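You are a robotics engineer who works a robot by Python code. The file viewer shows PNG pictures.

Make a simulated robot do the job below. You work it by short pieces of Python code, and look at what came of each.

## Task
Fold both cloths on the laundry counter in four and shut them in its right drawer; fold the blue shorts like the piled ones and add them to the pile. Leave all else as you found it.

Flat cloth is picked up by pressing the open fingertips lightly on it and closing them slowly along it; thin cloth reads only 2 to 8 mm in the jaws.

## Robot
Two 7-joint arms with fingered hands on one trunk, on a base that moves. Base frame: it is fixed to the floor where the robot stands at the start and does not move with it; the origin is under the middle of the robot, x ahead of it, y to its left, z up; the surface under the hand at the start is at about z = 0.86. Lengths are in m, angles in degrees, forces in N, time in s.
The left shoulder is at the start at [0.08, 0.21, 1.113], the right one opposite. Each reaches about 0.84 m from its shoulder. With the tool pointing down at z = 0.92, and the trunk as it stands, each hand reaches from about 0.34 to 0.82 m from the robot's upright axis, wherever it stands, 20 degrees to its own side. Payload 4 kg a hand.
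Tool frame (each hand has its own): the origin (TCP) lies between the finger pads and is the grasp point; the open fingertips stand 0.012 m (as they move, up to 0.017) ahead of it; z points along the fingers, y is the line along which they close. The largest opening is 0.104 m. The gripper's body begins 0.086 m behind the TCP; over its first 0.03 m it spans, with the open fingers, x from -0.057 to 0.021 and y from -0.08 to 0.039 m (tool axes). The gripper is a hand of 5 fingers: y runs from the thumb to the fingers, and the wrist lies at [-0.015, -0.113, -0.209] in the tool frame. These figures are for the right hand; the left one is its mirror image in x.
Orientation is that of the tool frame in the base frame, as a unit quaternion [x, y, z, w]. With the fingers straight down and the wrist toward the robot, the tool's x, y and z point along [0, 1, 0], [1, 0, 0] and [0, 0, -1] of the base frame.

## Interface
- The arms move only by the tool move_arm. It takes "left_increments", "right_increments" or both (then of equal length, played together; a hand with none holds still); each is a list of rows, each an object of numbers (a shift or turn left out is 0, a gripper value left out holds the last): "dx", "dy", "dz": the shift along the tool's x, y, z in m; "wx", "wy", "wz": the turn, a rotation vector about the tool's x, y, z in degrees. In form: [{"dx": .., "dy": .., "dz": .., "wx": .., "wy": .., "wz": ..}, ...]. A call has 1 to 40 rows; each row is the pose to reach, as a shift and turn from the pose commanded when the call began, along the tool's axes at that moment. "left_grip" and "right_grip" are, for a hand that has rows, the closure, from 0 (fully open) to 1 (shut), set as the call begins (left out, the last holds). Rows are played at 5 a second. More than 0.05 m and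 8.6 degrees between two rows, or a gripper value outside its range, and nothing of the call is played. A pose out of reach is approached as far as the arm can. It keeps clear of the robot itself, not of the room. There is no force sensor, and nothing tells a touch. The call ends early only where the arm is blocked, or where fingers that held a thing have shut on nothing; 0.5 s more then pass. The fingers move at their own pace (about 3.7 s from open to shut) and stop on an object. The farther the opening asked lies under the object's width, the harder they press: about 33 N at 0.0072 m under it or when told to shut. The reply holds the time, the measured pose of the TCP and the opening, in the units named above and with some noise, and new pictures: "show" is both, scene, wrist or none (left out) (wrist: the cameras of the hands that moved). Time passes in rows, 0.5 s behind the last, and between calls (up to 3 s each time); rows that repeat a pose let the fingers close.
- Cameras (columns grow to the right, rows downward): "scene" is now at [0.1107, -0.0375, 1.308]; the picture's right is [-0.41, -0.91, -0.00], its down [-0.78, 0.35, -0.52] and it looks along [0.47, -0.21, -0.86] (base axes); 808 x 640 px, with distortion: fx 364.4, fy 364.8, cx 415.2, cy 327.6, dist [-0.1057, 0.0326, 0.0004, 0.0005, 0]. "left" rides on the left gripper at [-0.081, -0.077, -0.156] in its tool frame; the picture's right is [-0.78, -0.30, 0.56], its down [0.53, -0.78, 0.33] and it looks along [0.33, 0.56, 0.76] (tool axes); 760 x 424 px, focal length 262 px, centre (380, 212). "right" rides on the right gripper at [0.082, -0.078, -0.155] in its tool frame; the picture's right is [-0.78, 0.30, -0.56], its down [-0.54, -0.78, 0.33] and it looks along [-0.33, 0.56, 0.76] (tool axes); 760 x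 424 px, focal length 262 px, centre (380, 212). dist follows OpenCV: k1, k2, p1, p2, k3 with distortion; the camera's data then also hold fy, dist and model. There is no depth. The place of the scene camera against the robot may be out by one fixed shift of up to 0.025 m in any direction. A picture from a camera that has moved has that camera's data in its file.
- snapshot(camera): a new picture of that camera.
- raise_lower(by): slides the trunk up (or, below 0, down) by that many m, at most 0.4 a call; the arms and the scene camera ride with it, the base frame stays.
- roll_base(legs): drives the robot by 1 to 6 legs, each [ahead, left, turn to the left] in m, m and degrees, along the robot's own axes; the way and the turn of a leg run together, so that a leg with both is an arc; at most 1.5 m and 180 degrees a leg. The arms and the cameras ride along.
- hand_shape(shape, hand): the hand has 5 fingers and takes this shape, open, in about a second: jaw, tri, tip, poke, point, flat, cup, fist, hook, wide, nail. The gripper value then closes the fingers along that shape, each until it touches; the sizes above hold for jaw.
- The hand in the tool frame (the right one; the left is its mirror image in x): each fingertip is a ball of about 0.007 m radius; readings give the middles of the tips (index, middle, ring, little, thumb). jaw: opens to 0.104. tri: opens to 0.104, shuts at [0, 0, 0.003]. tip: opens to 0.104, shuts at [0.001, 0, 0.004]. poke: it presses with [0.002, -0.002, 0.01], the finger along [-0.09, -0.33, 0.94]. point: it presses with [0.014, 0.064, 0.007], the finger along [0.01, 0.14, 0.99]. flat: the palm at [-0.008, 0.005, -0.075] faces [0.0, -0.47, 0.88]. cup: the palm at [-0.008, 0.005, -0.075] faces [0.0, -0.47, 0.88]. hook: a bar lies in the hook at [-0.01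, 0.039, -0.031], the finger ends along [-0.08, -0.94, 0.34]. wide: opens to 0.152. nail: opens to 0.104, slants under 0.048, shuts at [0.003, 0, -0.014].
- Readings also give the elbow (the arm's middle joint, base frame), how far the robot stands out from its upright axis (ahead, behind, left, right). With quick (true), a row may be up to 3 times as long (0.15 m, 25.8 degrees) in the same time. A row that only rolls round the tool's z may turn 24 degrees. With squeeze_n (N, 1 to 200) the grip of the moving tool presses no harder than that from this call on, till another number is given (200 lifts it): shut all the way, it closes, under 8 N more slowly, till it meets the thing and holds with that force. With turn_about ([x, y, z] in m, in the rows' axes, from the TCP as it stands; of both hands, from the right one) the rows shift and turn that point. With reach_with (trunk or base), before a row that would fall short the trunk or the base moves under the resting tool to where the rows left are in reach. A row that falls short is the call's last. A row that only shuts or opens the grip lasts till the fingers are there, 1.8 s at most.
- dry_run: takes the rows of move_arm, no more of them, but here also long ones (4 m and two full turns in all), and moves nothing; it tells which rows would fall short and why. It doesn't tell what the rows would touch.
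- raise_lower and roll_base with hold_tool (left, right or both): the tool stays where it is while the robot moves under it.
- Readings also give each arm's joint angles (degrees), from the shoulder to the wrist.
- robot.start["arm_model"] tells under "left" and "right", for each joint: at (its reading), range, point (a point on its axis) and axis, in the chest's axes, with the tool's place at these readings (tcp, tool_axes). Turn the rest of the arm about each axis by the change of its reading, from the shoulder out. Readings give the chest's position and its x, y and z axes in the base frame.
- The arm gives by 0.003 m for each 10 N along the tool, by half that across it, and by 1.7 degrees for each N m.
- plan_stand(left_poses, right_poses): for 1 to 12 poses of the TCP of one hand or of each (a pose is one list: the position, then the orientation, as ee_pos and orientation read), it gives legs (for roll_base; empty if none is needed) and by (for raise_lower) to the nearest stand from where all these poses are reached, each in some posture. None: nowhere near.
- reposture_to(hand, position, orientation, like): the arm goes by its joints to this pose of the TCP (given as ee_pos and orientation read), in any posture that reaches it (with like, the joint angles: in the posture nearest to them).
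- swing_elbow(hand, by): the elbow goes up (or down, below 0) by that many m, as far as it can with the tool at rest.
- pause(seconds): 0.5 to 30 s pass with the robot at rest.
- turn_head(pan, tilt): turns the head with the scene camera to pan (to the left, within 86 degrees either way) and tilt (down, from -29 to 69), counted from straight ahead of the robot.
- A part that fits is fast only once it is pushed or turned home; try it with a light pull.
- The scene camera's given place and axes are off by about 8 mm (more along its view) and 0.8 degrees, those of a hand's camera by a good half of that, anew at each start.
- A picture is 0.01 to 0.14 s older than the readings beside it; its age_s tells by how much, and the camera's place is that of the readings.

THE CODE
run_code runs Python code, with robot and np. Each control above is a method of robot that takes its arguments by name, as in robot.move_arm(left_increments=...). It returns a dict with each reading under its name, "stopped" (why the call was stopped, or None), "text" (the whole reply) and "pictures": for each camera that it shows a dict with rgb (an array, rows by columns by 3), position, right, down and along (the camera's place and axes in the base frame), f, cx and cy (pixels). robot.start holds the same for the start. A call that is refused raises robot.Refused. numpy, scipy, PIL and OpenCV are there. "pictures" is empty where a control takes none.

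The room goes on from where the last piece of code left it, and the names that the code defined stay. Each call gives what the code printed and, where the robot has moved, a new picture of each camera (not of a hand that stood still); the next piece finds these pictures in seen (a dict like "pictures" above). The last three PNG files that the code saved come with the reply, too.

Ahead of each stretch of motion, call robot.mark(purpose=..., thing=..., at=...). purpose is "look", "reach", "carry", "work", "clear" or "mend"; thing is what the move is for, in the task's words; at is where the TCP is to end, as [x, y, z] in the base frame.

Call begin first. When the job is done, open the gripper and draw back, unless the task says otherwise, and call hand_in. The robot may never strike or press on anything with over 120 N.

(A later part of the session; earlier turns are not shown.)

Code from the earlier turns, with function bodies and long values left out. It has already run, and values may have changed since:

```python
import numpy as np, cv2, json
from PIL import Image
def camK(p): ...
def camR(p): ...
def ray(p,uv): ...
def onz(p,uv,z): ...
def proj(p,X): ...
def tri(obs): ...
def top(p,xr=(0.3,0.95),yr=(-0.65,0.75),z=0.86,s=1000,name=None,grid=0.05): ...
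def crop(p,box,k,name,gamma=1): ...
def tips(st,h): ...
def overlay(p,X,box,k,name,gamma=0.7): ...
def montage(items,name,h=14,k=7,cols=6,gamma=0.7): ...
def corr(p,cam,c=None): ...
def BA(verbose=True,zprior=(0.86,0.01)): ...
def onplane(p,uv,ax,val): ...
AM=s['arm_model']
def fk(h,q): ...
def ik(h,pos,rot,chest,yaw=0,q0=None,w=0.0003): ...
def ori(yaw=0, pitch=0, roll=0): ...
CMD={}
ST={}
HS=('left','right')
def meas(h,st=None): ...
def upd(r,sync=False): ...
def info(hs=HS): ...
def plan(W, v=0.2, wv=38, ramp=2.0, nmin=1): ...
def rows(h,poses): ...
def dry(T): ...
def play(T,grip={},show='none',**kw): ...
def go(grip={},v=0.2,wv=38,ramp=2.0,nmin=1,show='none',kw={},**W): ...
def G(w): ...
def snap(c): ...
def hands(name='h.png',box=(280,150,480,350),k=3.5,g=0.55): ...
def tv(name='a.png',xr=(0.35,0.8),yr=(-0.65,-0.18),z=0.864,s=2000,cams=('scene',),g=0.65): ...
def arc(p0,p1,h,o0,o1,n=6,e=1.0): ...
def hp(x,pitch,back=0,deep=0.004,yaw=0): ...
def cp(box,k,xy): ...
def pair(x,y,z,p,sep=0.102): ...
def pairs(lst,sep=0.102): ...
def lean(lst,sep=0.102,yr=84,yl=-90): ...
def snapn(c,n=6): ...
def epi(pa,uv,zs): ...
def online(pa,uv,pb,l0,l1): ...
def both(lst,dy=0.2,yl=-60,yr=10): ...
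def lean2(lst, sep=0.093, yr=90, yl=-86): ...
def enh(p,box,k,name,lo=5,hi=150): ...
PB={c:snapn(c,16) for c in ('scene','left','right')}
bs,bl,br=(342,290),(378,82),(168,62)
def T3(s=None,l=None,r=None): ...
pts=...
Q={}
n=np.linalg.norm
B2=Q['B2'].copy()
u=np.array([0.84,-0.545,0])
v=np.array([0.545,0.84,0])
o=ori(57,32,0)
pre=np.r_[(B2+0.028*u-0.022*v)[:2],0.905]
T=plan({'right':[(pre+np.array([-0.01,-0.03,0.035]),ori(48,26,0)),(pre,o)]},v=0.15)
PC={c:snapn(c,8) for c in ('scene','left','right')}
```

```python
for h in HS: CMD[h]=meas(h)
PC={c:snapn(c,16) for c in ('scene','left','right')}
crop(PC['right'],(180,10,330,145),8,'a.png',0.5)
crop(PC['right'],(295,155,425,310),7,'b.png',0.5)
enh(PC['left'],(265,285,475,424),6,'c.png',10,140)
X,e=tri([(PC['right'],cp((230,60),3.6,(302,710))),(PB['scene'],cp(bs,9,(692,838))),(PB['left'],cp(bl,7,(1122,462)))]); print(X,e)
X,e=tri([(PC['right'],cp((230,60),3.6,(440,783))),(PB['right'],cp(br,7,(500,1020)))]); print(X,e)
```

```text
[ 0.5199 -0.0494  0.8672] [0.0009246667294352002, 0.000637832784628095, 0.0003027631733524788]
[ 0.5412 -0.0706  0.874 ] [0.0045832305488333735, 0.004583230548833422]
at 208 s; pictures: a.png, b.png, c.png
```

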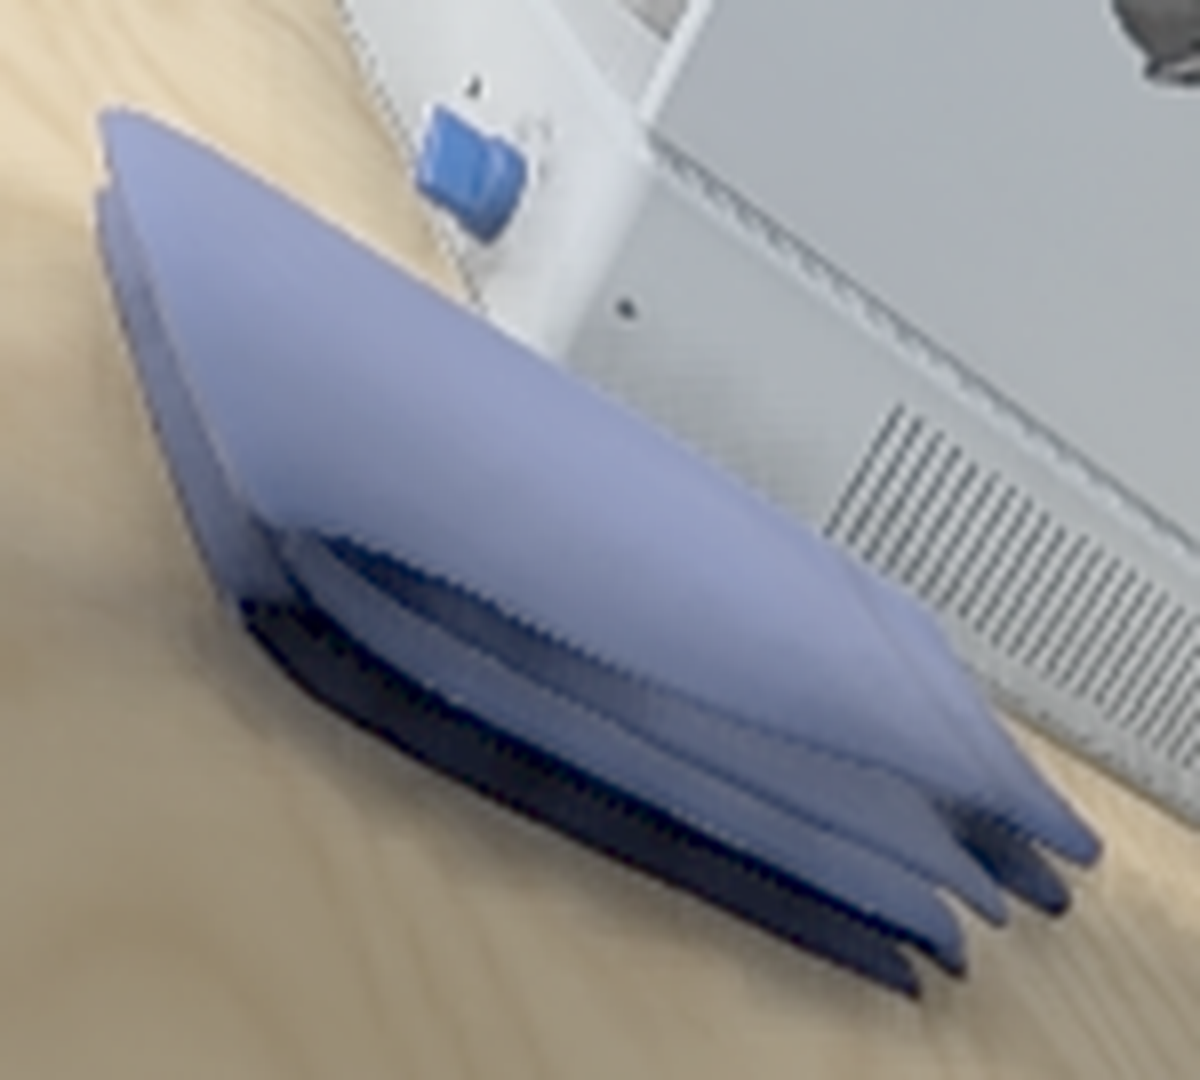

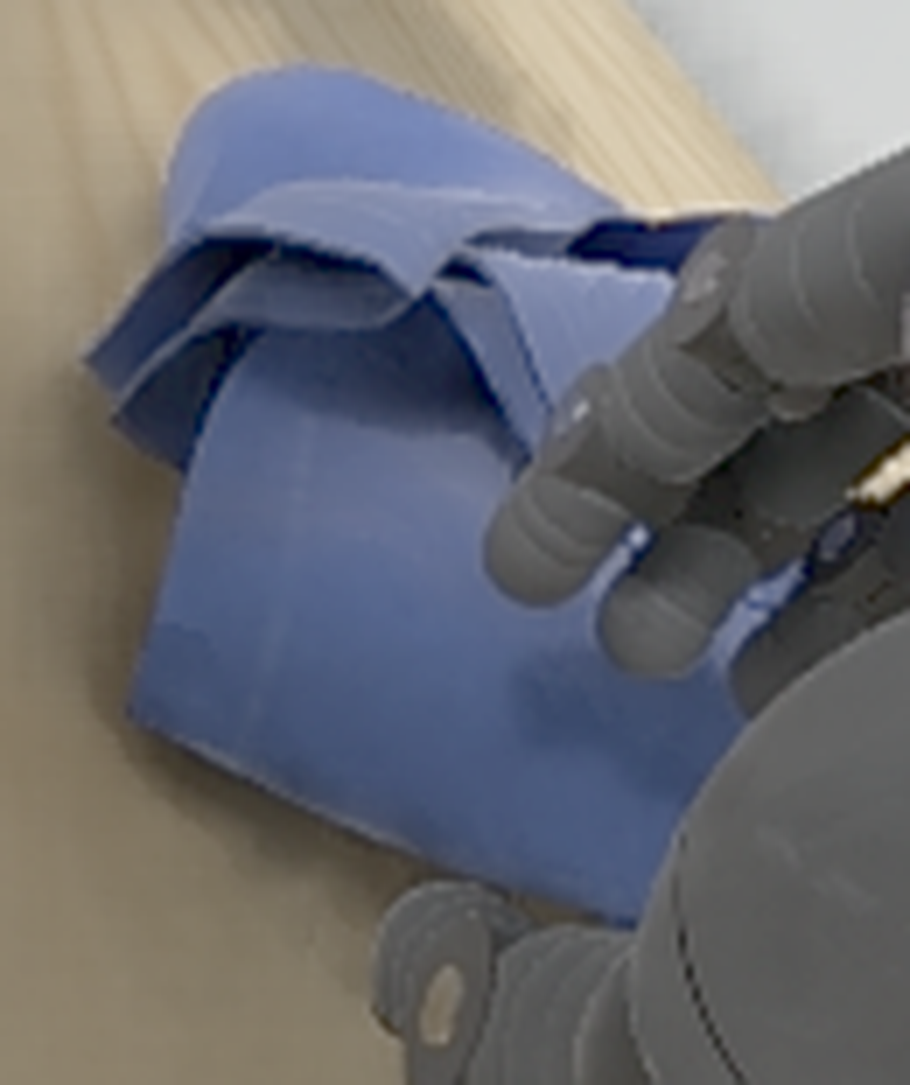

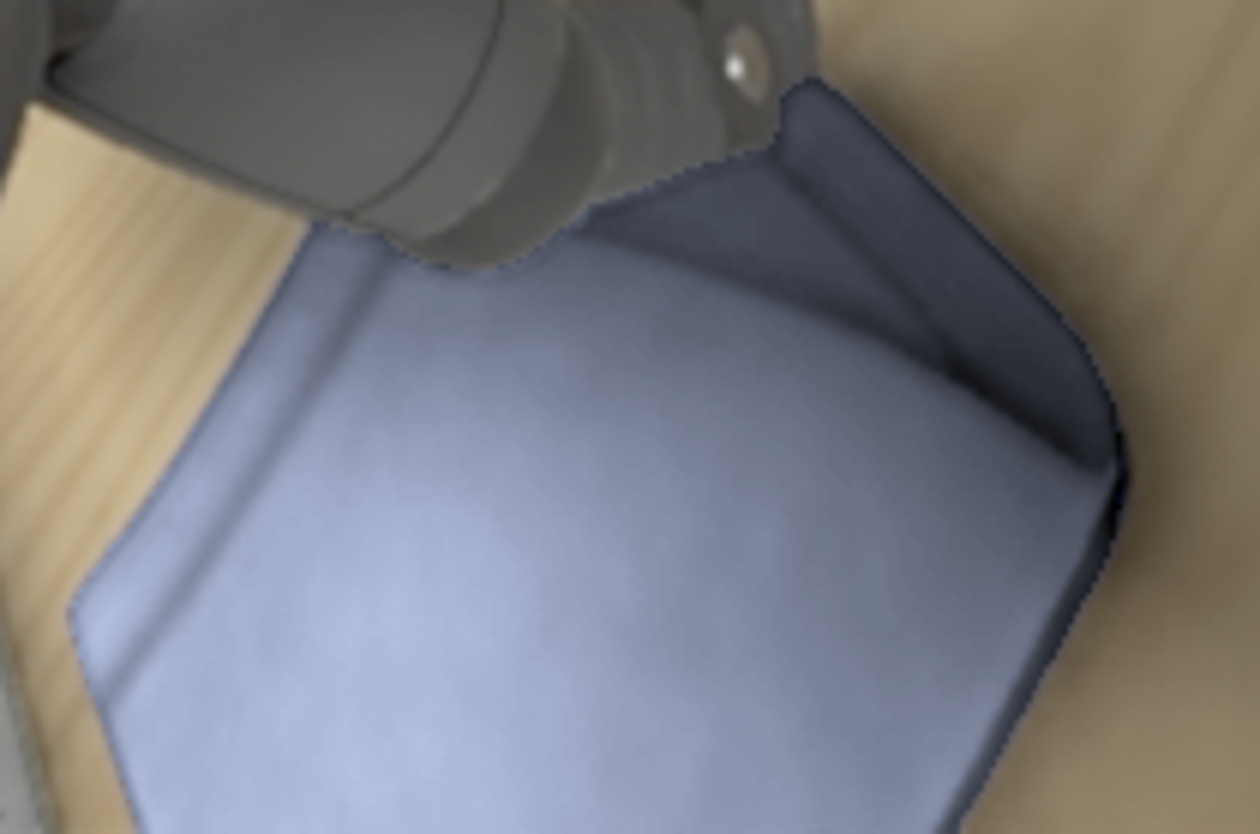

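```python
def uv_(a,b,z): return np.r_[(B2+a*u+b*v)[:2],z]
T=plan({'right':[(uv_(0.028,-0.008,0.885),o),(uv_(0.028,0.023,0.8833),o)]},v=[0.08,0.05])
play(T,grip={'right':G(0.028)}); info(['right'])
crop(snapn('right',4),(280,150,450,330),6,'a.png',0.5)
crop(snapn('scene',4),(340,280,490,410),7,'b.png',0.6)
```

```text
right [ 0.5572 -0.0463  0.8829] dev mm [ 0.5 -0.5 -0.4] ang 0.4 w 0.0295 q [31.8, 58.5, -110.8, 70.7, 24.0, 7.9, 37.3] elb [0.298, -0.449, 1.132]
   tips [[5.9, 21.0, 4.4], [-10.3, 20.3, 3.9], [-28.0, 22.1, 0.1], [-0.1, -21.9, 2.6]] z [0.8902 0.8903 0.8945 0.9053 0.8692]
t 209.7 stopped None base [0.0058, -0.0863, -0.1] chest [0.0113, -0.0861, 1.2827]
at 210 s; pictures: scene, right, a.png, b.png
```

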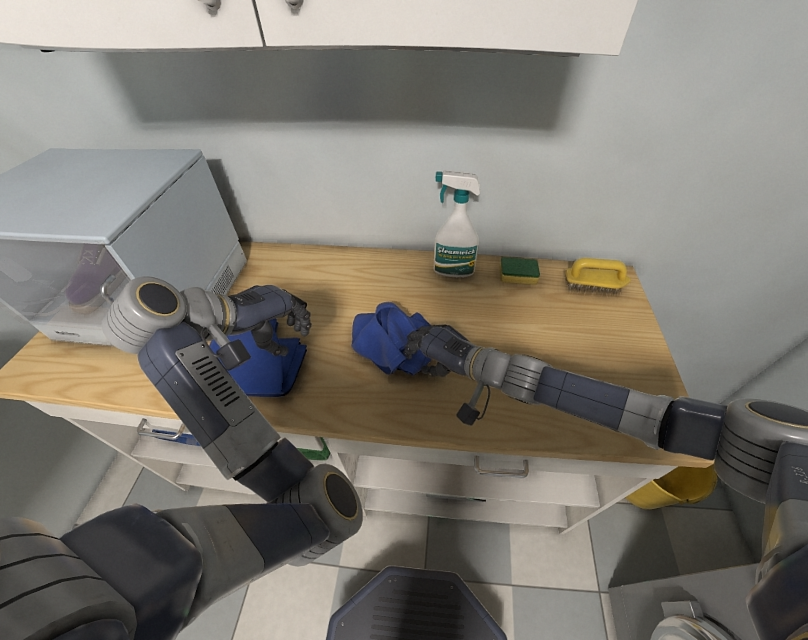

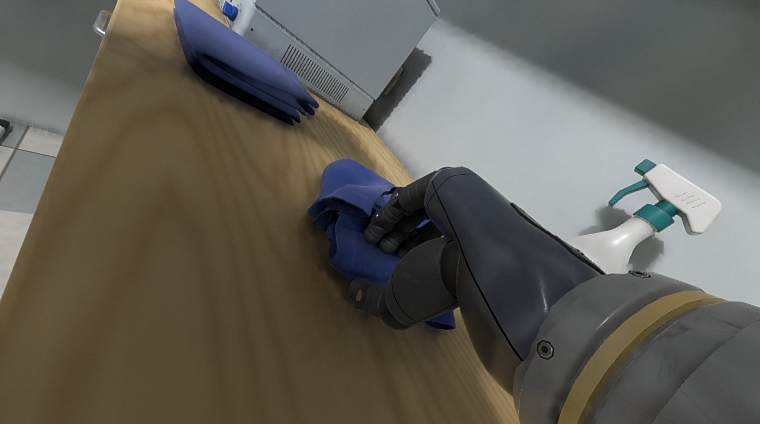

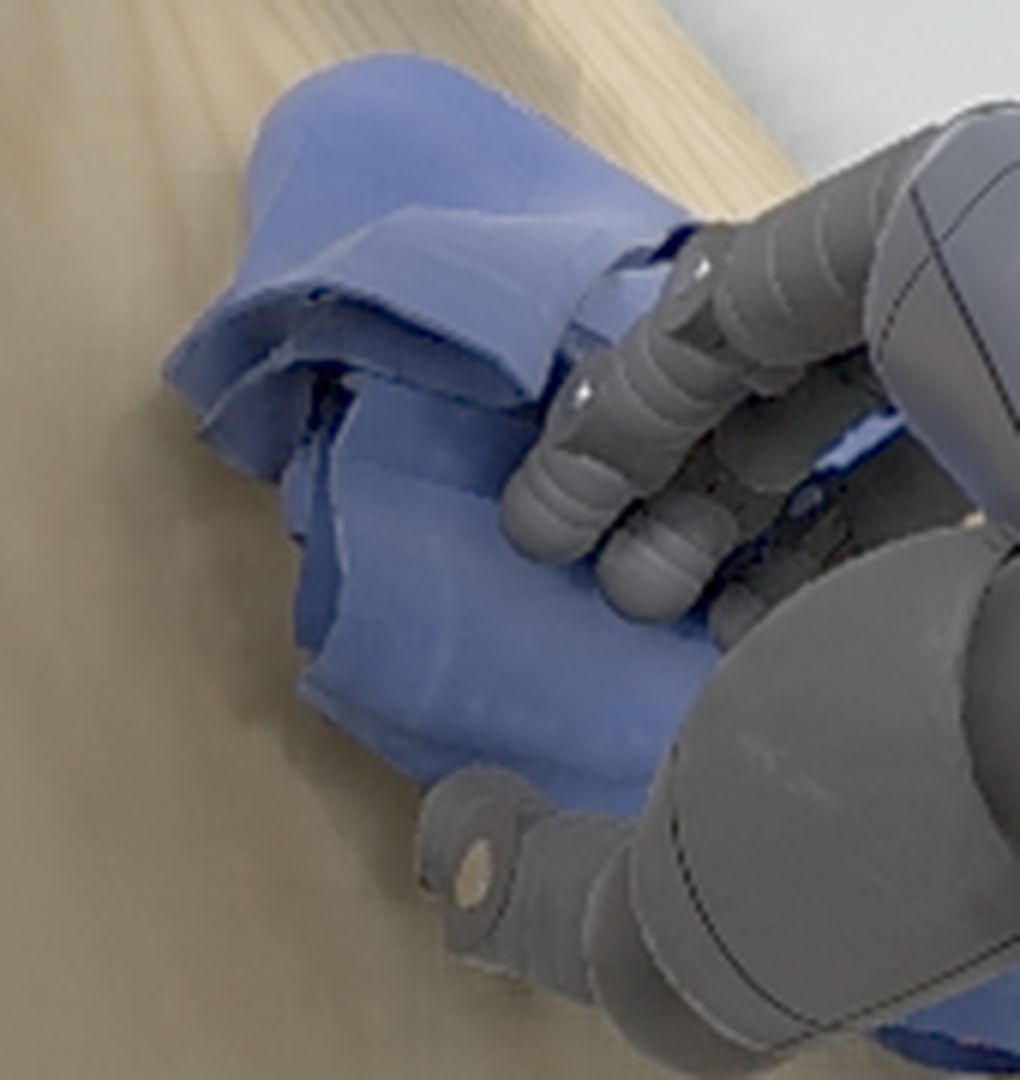

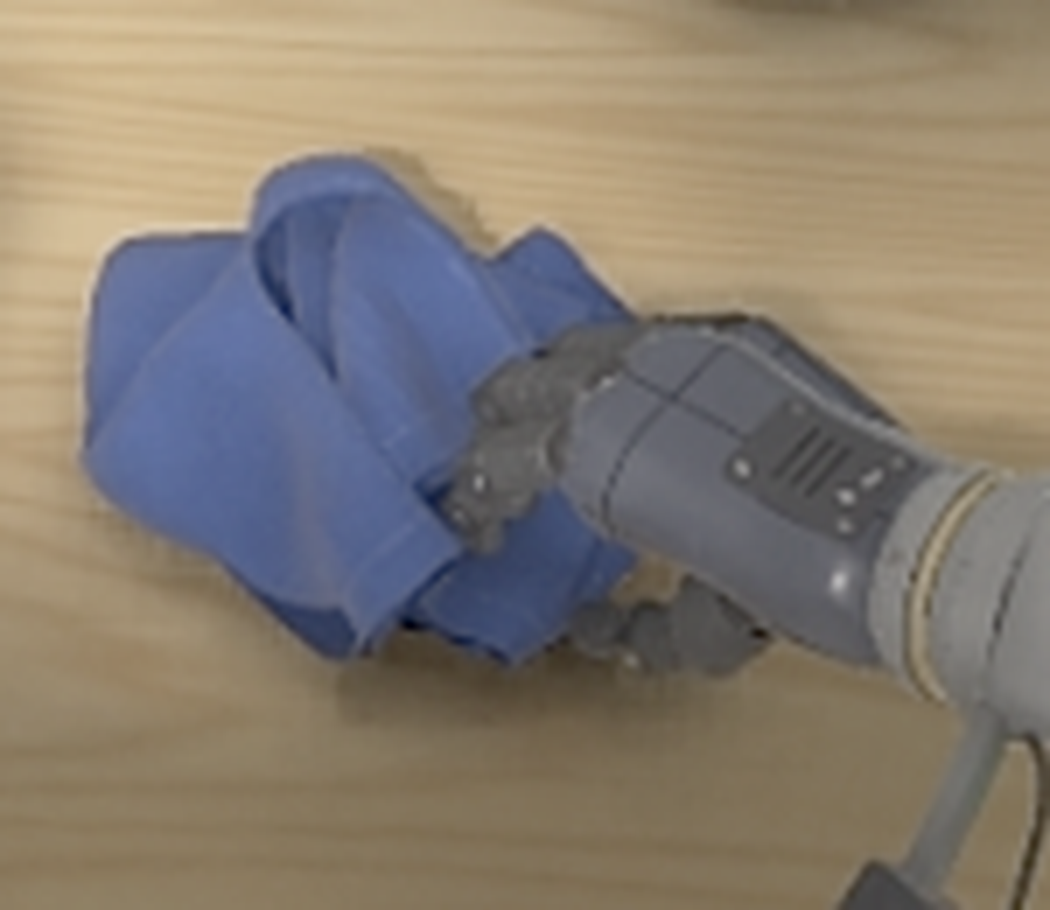

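```python
o2=ori(57,15,0)
seq=[(uv_(0.028,0.0235,0.880),ori(57,26,0)),(uv_(0.028,0.023,0.877),ori(57,20,0)),(uv_(0.028,0.022,0.875),o2)]+[(uv_(0.028,0.021,0.8735),o2)]*4
play({'right':seq},grip={'right':1}); info(['right'])
crop(snapn('right',4),(280,150,450,330),6,'a.png',0.5)
```

```text
right [ 0.5565 -0.0469  0.8765] dev mm [0.9 0.6 3. ] ang 0.3 w 0.0 q [17.6, 78.4, -126.2, 71.0, 36.8, -0.5, 53.1] elb [0.365, -0.402, 1.234]
   tips [[7.4, 6.4, 5.1], [-10.6, 7.4, 4.9], [-27.1, 0.9, -0.2], [0.0, -8.3, 4.9]] z [0.8732 0.8737 0.877  0.8887 0.8696]
t 211.7 stopped None base [0.0058, -0.0863, -0.1] chest [0.0105, -0.0859, 1.2827]
at 212 s; pictures: scene, right, a.png
```

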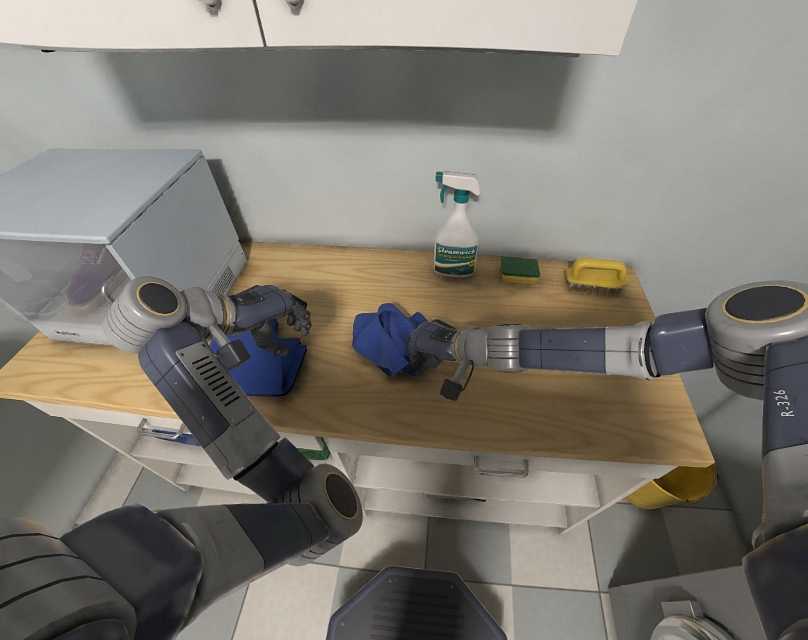

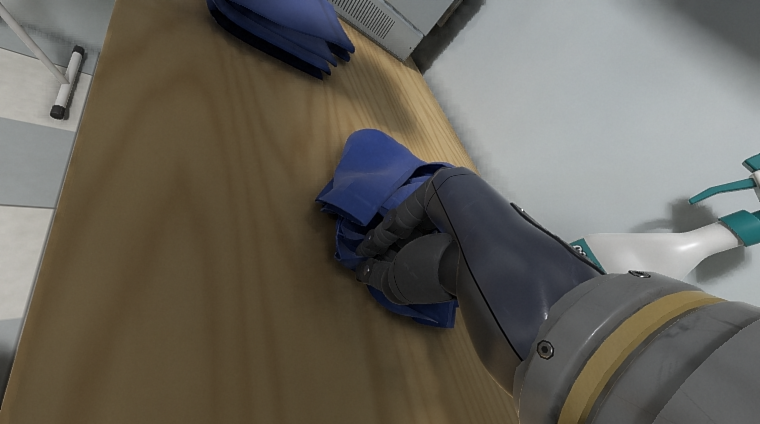

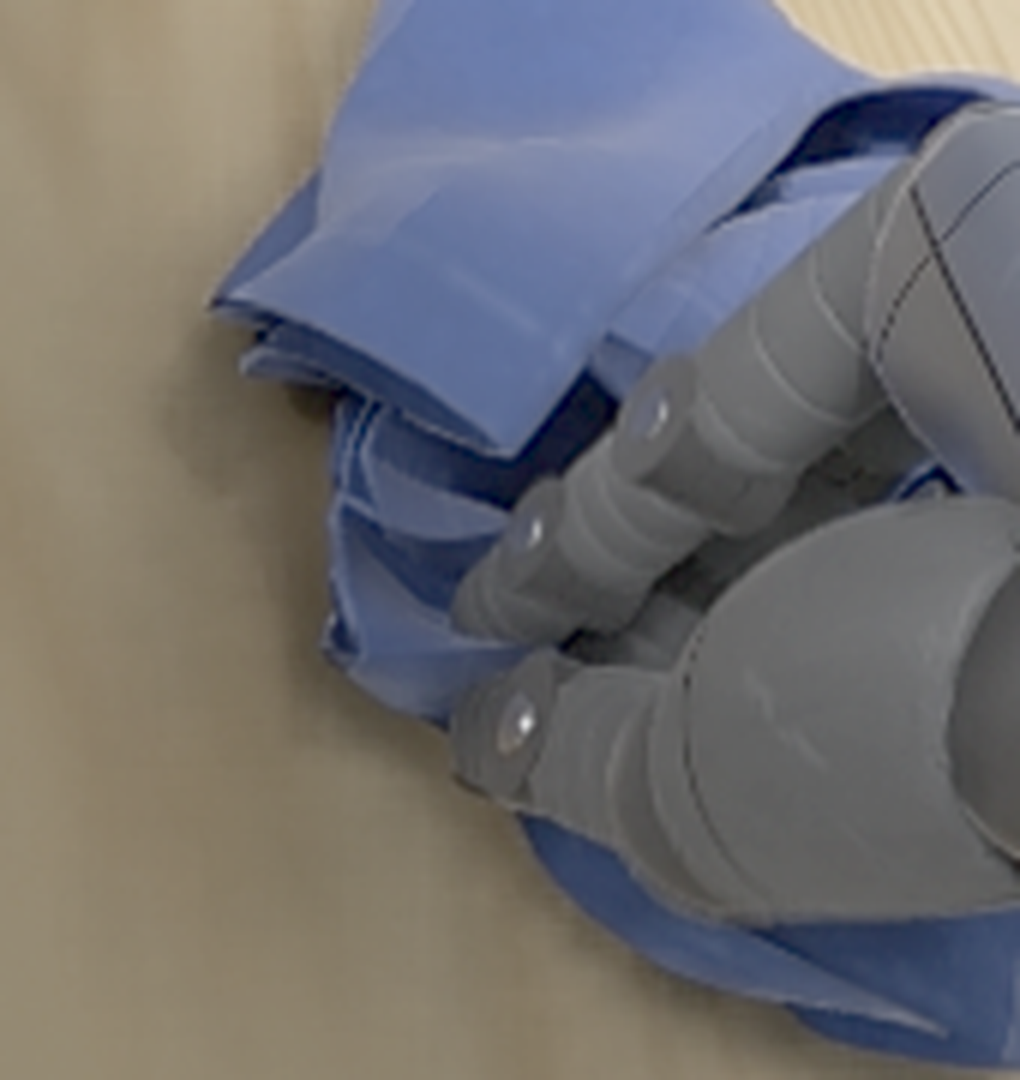

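```python
T=plan({'right':[([0.54,-0.075,0.93],ori(57,20,0)),([0.52,-0.12,1.04],ori(57,35,0)),([0.51,-0.13,1.16],ori(57,50,0))]},v=0.16)
d=dry(T)
if 'every row is in reach' in d['text']:
    robot.mark(purpose='work',thing='blue shorts',at=[0.51,-0.13,1.16])
    play(T); info(['right'])
    crop(snapn('scene',4),(300,170,560,420),4,'a.png',0.6)
    crop(snapn('left',2),(0,0,760,424),1.5,'b.png',0.6)
```

```text
12 rows; dry: every row is in reach
right fingertips at the last pose, as now bent (base frame): [[0.509, -0.12, 1.162], [0.523, -0.133, 1.161], [0.532, -0.145, 1.159], [0.54, -0.16, 1.17], [0.509, -0.131, 1.152]]
right [ 0.5104 -0.1297  1.1601] dev mm [0.4 0.3 0.1] ang 0.4 w 0.0 q [61.5, 84.3, -102.5, 109.2, 32.1, 10.1, 47.2] elb [0.212, -0.568, 1.257]
   tips [[5.9, 4.5, 4.9], [-12.8, 2.7, 3.0], [-26.4, 0.1, 0.5], [0.0, -6.7, 4.3]] z [1.1604 1.1603 1.1599 1.1693 1.1522]
t 214.9 stopped None base [0.0058, -0.0863, -0.1] chest [0.0111, -0.0866, 1.2827]
at 216 s; pictures: scene, right, a.png, b.png
```

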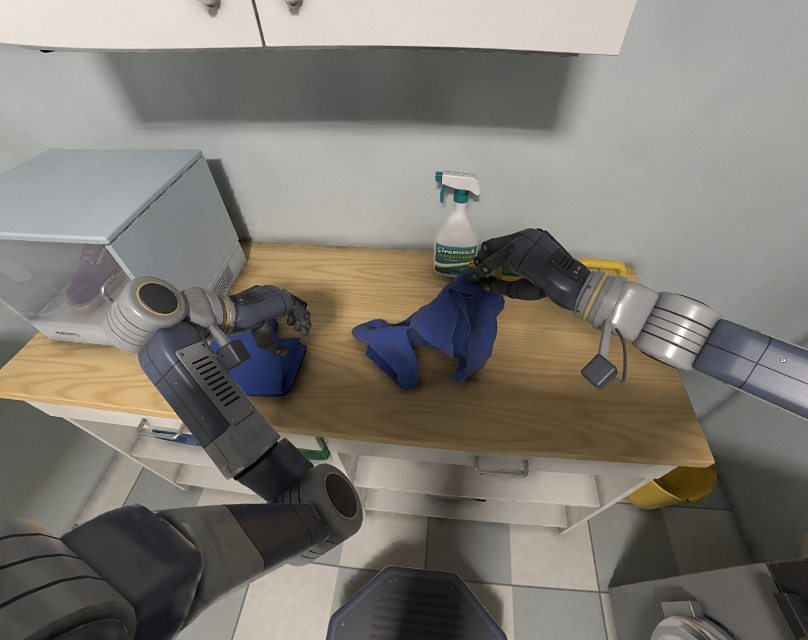

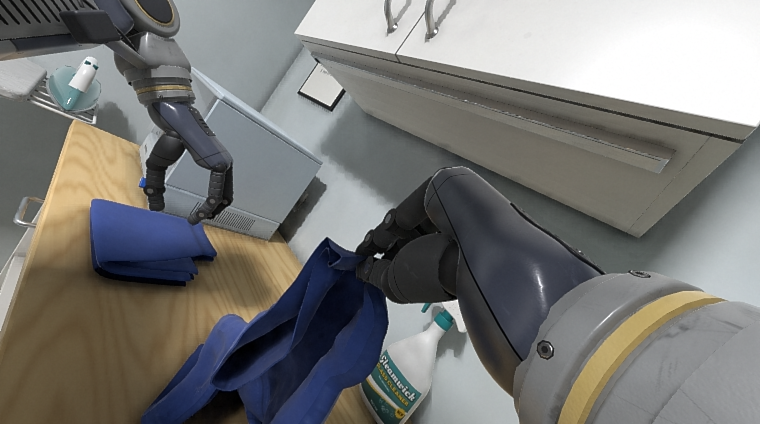

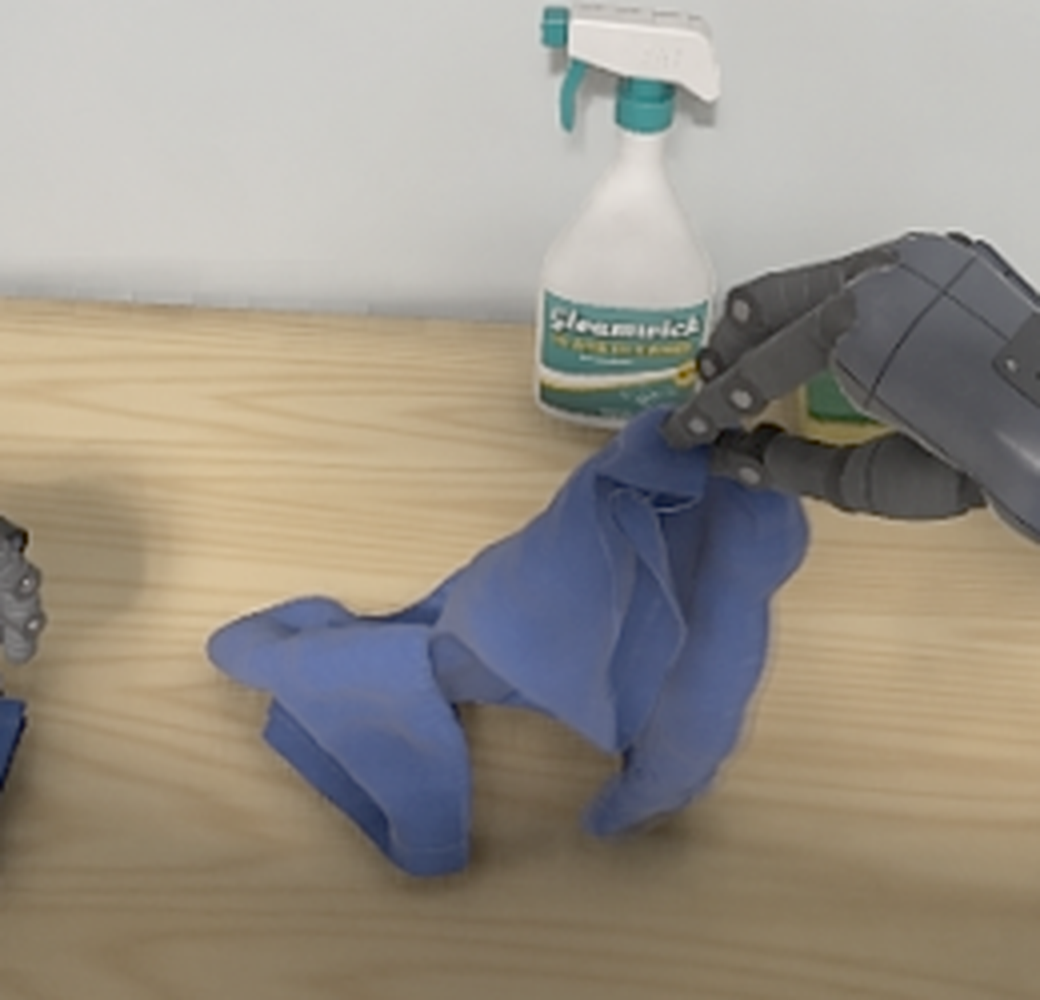

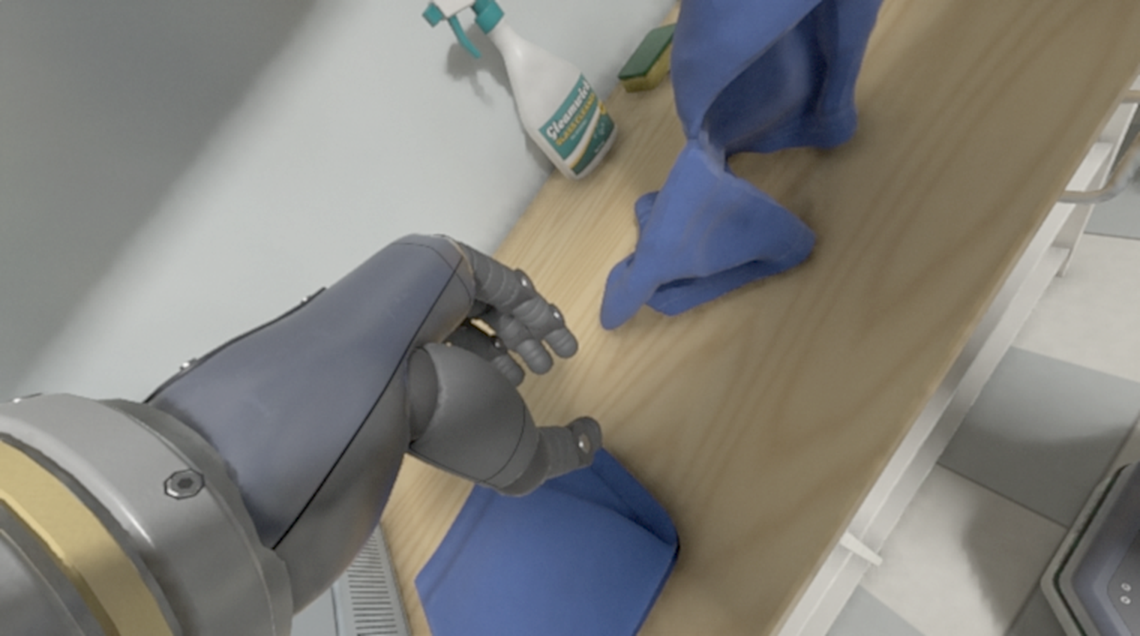

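```python
PD={c:snapn(c,12) for c in ('scene','left','right')}
enh(PD['scene'],(345,260,515,400),7,'a.png',15,150)
enh(PD['left'],(385,0,605,230),5,'b.png',10,150)
enh(PD['right'],(130,220,410,424),4,'c.png',5,120)
```

```text
at 218 s; pictures: a.png, b.png, c.png
```

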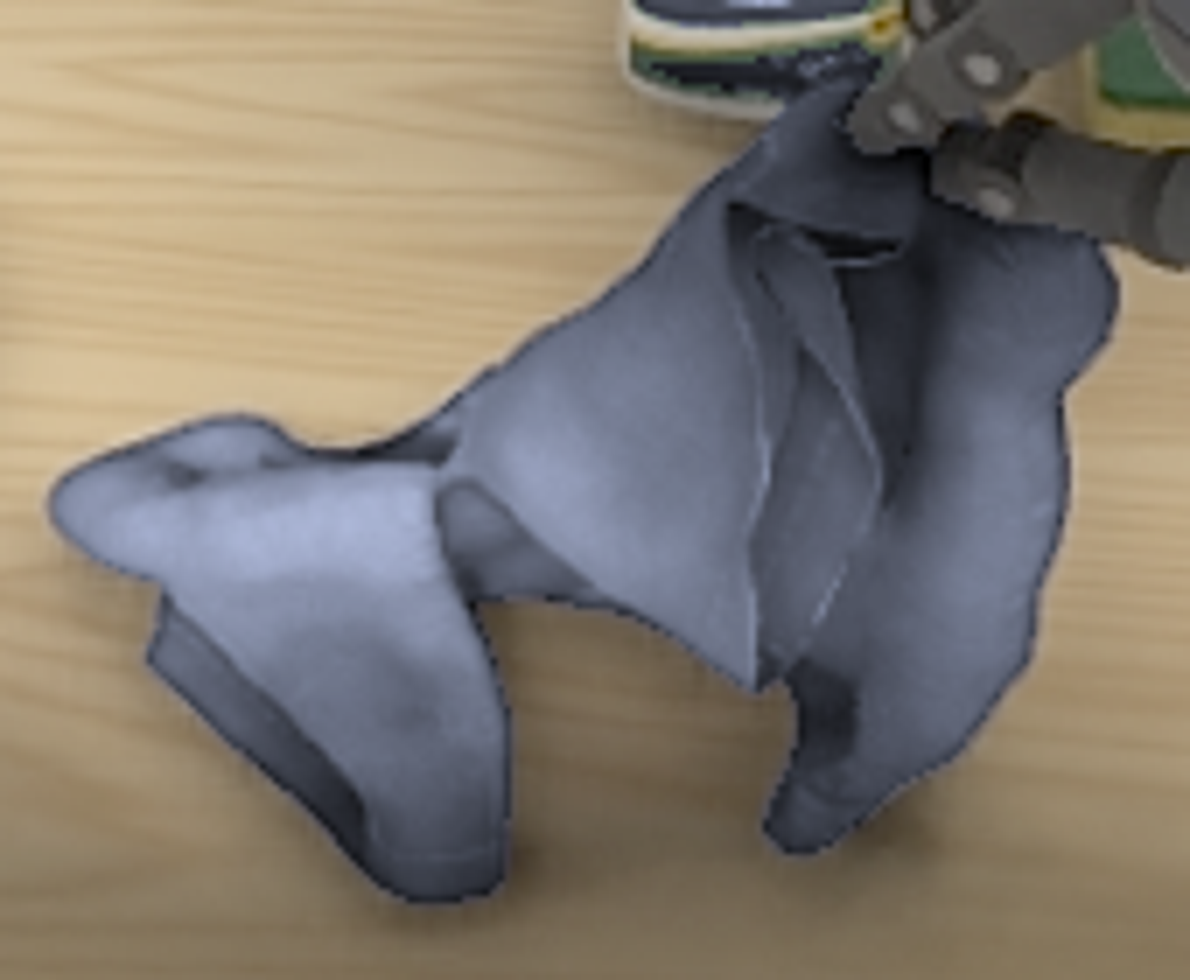

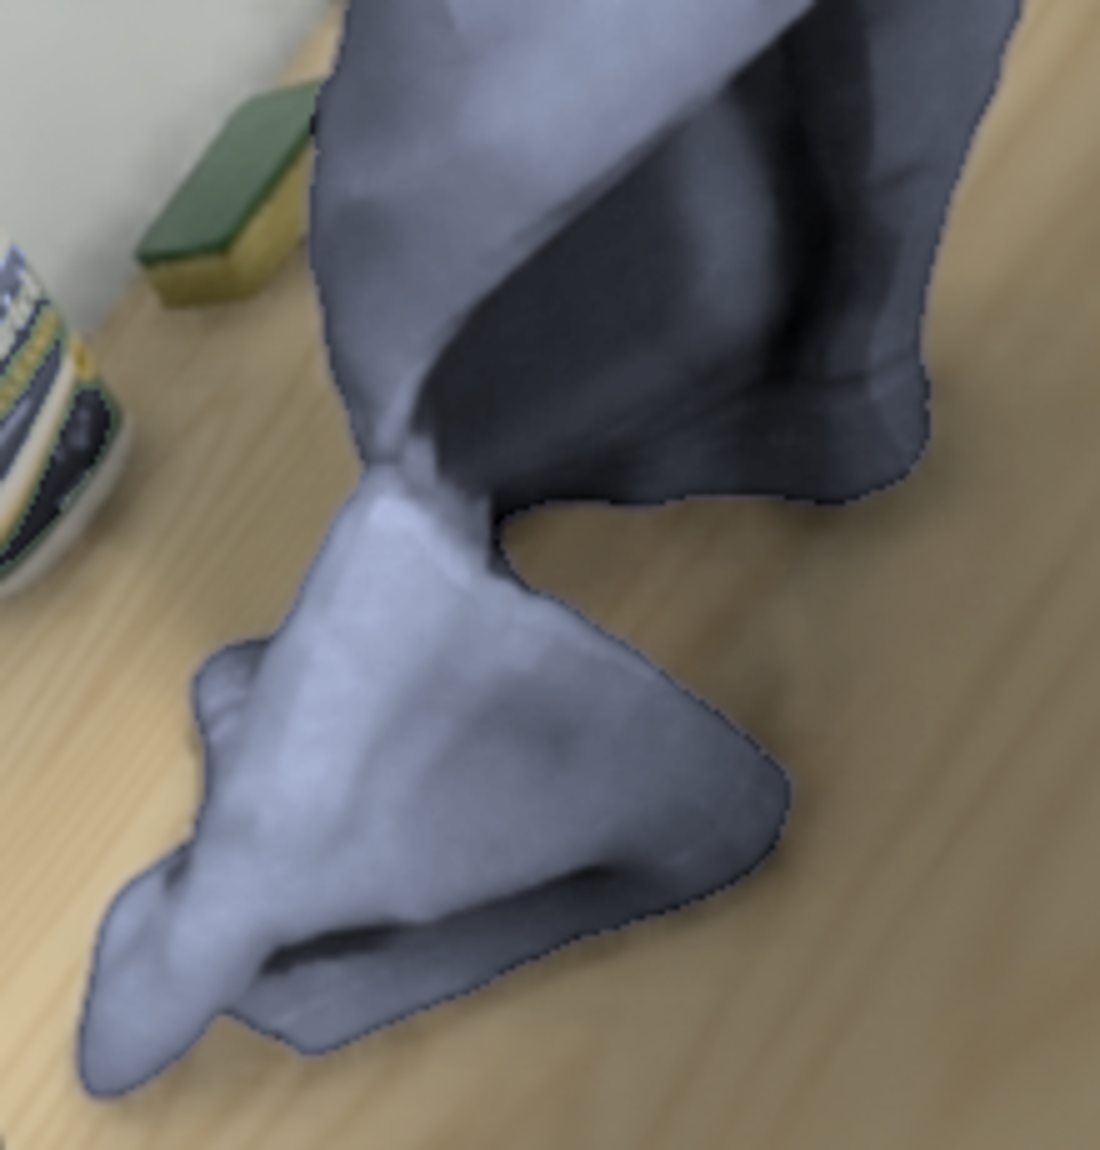

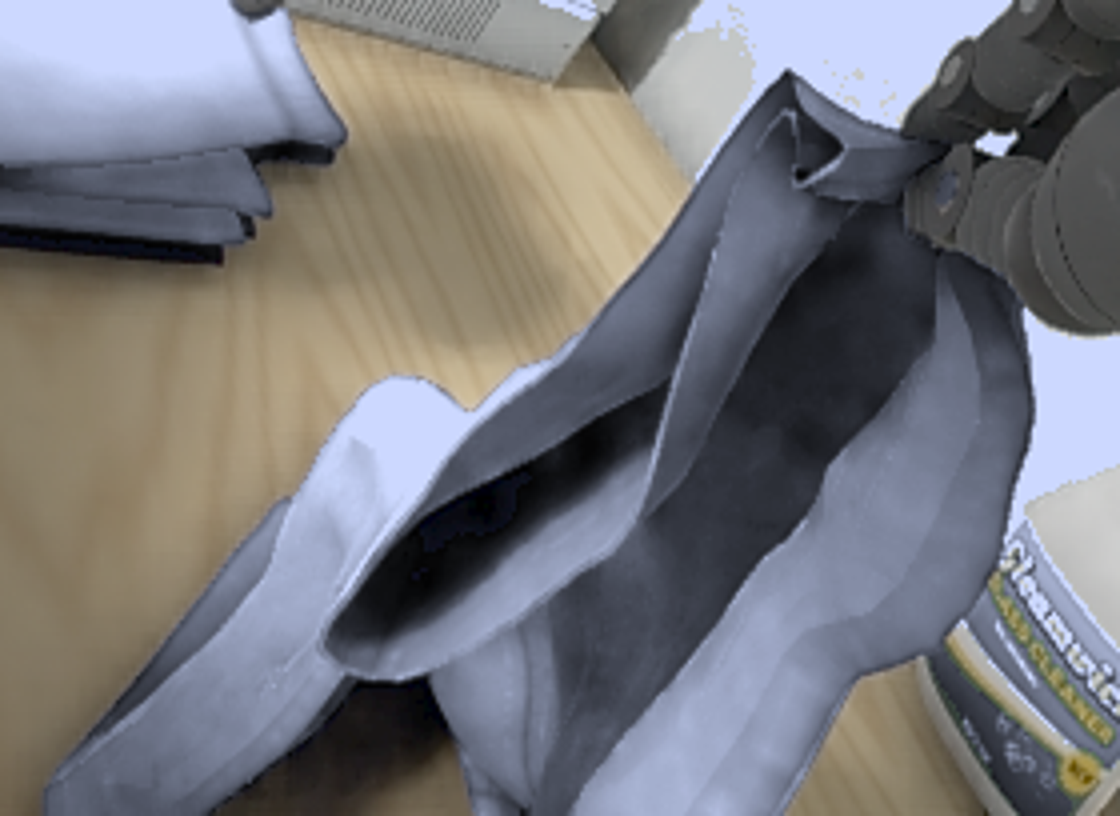

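```python
def TT(P,**kw):
    obs=[(P[c],cp(b,k,xy)) for c,(b,k,xy) in kw.items()]
    X,e=tri(obs); return X.round(3),np.round(np.array(e)*1000,1)
S_=lambda xy:((345,260),7,xy); L_=lambda xy:((385,0),5,xy); R_=lambda xy:((130,220),4,xy)
print('W1',TT(PD,scene=S_((790,850)),left=L_((915,470))))
print('W1 stitch',TT(PD,scene=S_((790,785)),left=L_((915,355))))
print('crotch',TT(PD,scene=S_((447,472)),left=L_((385,462))))
print('inner3',TT(PD,scene=S_((757,690)),right=R_((327,645))))
print('outer3',TT(PD,scene=S_((850,262)),right=R_((797,183))))
print('inner2',TT(PD,scene=S_((490,892)),left=L_((785,800))))
print('outer2',TT(PD,scene=S_((148,657)),left=L_((312,1053))))
print('hip2',TT(PD,scene=S_((52,500)),left=L_((95,1090))))
print('bulge',TT(PD,scene=S_((1110,300)),right=R_((985,590))))
print('Wmid',TT(PD,scene=S_((620,605)),left=L_((640,503))))
print('W2?',onz(PD['left'],cp((385,0),5,(205,675)),0.87))
```

```text
W1 (array([ 0.522, -0.128,  0.876]), array([0.9, 0.9]))
W1 stitch (array([ 0.517, -0.125,  0.914]), array([2.1, 2.1]))
crotch (array([ 0.564, -0.029,  0.981]), array([0.6, 0.6]))
inner3 (array([ 0.47 , -0.108,  1.029]), array([1.5, 1.5]))
outer3 (array([ 0.49 , -0.117,  1.142]), array([0.3, 0.3]))
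inner2 (array([ 0.513, -0.044,  0.856]), array([0.8, 0.8]))
outer2 (array([0.579, 0.065, 0.867]), array([0.4, 0.4]))
hip2 (array([0.632, 0.105, 0.873]), array([0.2, 0.2]))
bulge (array([ 0.519, -0.176,  1.108]), array([1.1, 1.1]))
Wmid (array([ 0.558, -0.076,  0.924]), array([8.7, 8.7]))
W2? [ 0.7055 -0.0421  0.87  ]
at 218 s; pictures: none, as the robot has not moved
```

```python
ch=np.array([0.091,-0.176,1.283])
qL=ST['left_joint angles']; qR=ST['right_joint angles']
print(AM['left']['range'],AM['right']['range'])
for nm,p,o_ in [('grasp',(0.645,-0.27,0.875),ori(-75,5)),('hang',(0.735,-0.27,1.15),ori(-75,25)),('drag',(0.735,0.06,0.93),ori(-75,30)),('mid',(0.735,-0.07,1.0),ori(-75,10)),('end',(0.735,-0.19,0.885),ori(-75,0))]:
    q,e,a,P_=ik('left',p,o_,ch,q0=qL); qL=q; print('L',nm,q.round(),round(e,4),round(a,1),P_[3].round(2),P_[-1].round(2))
for nm,p,o_ in [('far',(0.68,-0.29,1.17),ori(57,45)),('lay',(0.46,-0.31,1.01),ori(70,30)),('hang',(0.48,-0.27,1.27),ori(75,45)),('drag',(0.47,0.12,0.97),ori(80,0)),('mid',(0.47,-0.07,1.05),ori(80,15)),('end',(0.47,-0.26,0.885),ori(80,30))]:
    q,e,a,P_=ik('right',p,o_,ch,q0=qR); qR=q; print('R',nm,q.round(),round(e,4),round(a,1),P_[3].round(2),P_[-1].round(2))
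print({k:ST[k] for k in ST if 'stand' in k or 'out' in k})
```

```text
[[-107.0, 107.0], [-66.0, 124.0], [-147.0, 147.0], [2.0, 147.0], [-164.0, 164.0], [-115.0, 115.0], [-172.0, 172.0]] [[-107.0, 107.0], [-66.0, 124.0], [-147.0, 147.0], [2.0, 147.0], [-164.0, 164.0], [-115.0, 115.0], [-172.0, 172.0]]
L grasp [-38.  47.  41.  48.  11. -73. -74.] 0.0 0.0 [ 0.33 -0.1   1.07] [ 0.64 -0.18  1.02]
L hang [-27.  75.  43.  43.  16. -87. -69.] 0.0 0.0 [ 0.42 -0.11  1.19] [ 0.72 -0.14  1.26]
L drag [  21.   67.   47.    4.   20.  -88. -113.] 0.0079 2.7 [0.43 0.12 1.15] [0.7  0.19 1.03]
L mid [ -8.  64.  40.  39.  12. -95. -86.] 0.0 0.0 [ 0.43 -0.01  1.14] [0.72 0.03 1.14]
L end [-15.  67.  34.  12.   5. -65. -80.] 0.0 0.0 [ 0.43 -0.04  1.15] [ 0.73 -0.12  1.04]
R far [  54.  100. -111.   85.   30.   31.   65.] 0.0 0.0 [ 0.33 -0.63  1.34] [ 0.61 -0.43  1.23]
R lay [  73.   95. -131.  112.   15.   30.   48.] 0.0 0.0 [ 0.24 -0.67  1.33] [ 0.43 -0.45  1.11]
R hang [ 80. 120. -97. 114.  31.  47.  74.] 0.0 0.0 [ 0.19 -0.64  1.44] [ 0.45 -0.43  1.33]
R drag [ -23.   83. -103.   60.   87.  -39.    5.] 0.0001 0.0 [ 0.45 -0.29  1.25] [0.47 0.05 1.12]
R mid [  25.   87. -101.  106.   82.  -28.    3.] 0.0 0.0 [ 0.43 -0.53  1.27] [ 0.47 -0.18  1.18]
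R end [  80.   43. -110.   89.  113.  -54.  -91.] 0.0 0.0 [ 0.19 -0.59  1.07] [ 0.46 -0.4   0.98]
{'stands out': [0.54, 0.27, 0.39, 0.55], "left joints allow a turn about the tool's z of": [180.0, -90.0], "right joints allow a turn about the tool's z of": [160.0, -40.0]}
at 218 s; pictures: none, as the robot has not moved
```

```python
robot.mark(purpose='work',thing='blue shorts',at=[0.595,-0.215,1.16])
r=upd(robot.roll_base(legs=[[0.085,-0.085,0]]),sync=True); info()
crop(snapn('scene',4),(270,230,560,480),4,'a.png',0.6)
```

```text
left [0.5729 0.0728 1.0204] dev mm [0. 0. 0.] ang 0.0 w 0.0311 q [-21.2, 32.5, 57.2, 110.3, 16.2, -106.9, -58.7] elb [0.308, -0.032, 1.024]
   tips [[-6.2, 21.9, 3.9], [10.8, 21.6, 4.4], [27.2, 22.8, -0.1], [0.9, -23.0, 2.3]] z [1.0204 1.0199 1.0246 1.0365 1.0141]
right [ 0.5945 -0.2158  1.1594] dev mm [0. 0. 0.] ang 0.0 w 0.0 q [61.6, 84.3, -102.6, 109.3, 32.1, 10.2, 47.2] elb [0.295, -0.653, 1.257]
   tips [[5.9, 4.5, 4.9], [-12.8, 2.7, 3.0], [-26.4, 0.1, 0.5], [0.0, -6.7, 4.3]] z [1.1597 1.1595 1.1592 1.1685 1.1515]
t 219.4 stopped None base [0.0922, -0.1694, 0.1] chest [0.0957, -0.1714, 1.2827]
at 220 s; pictures: scene, right, left, a.png
```

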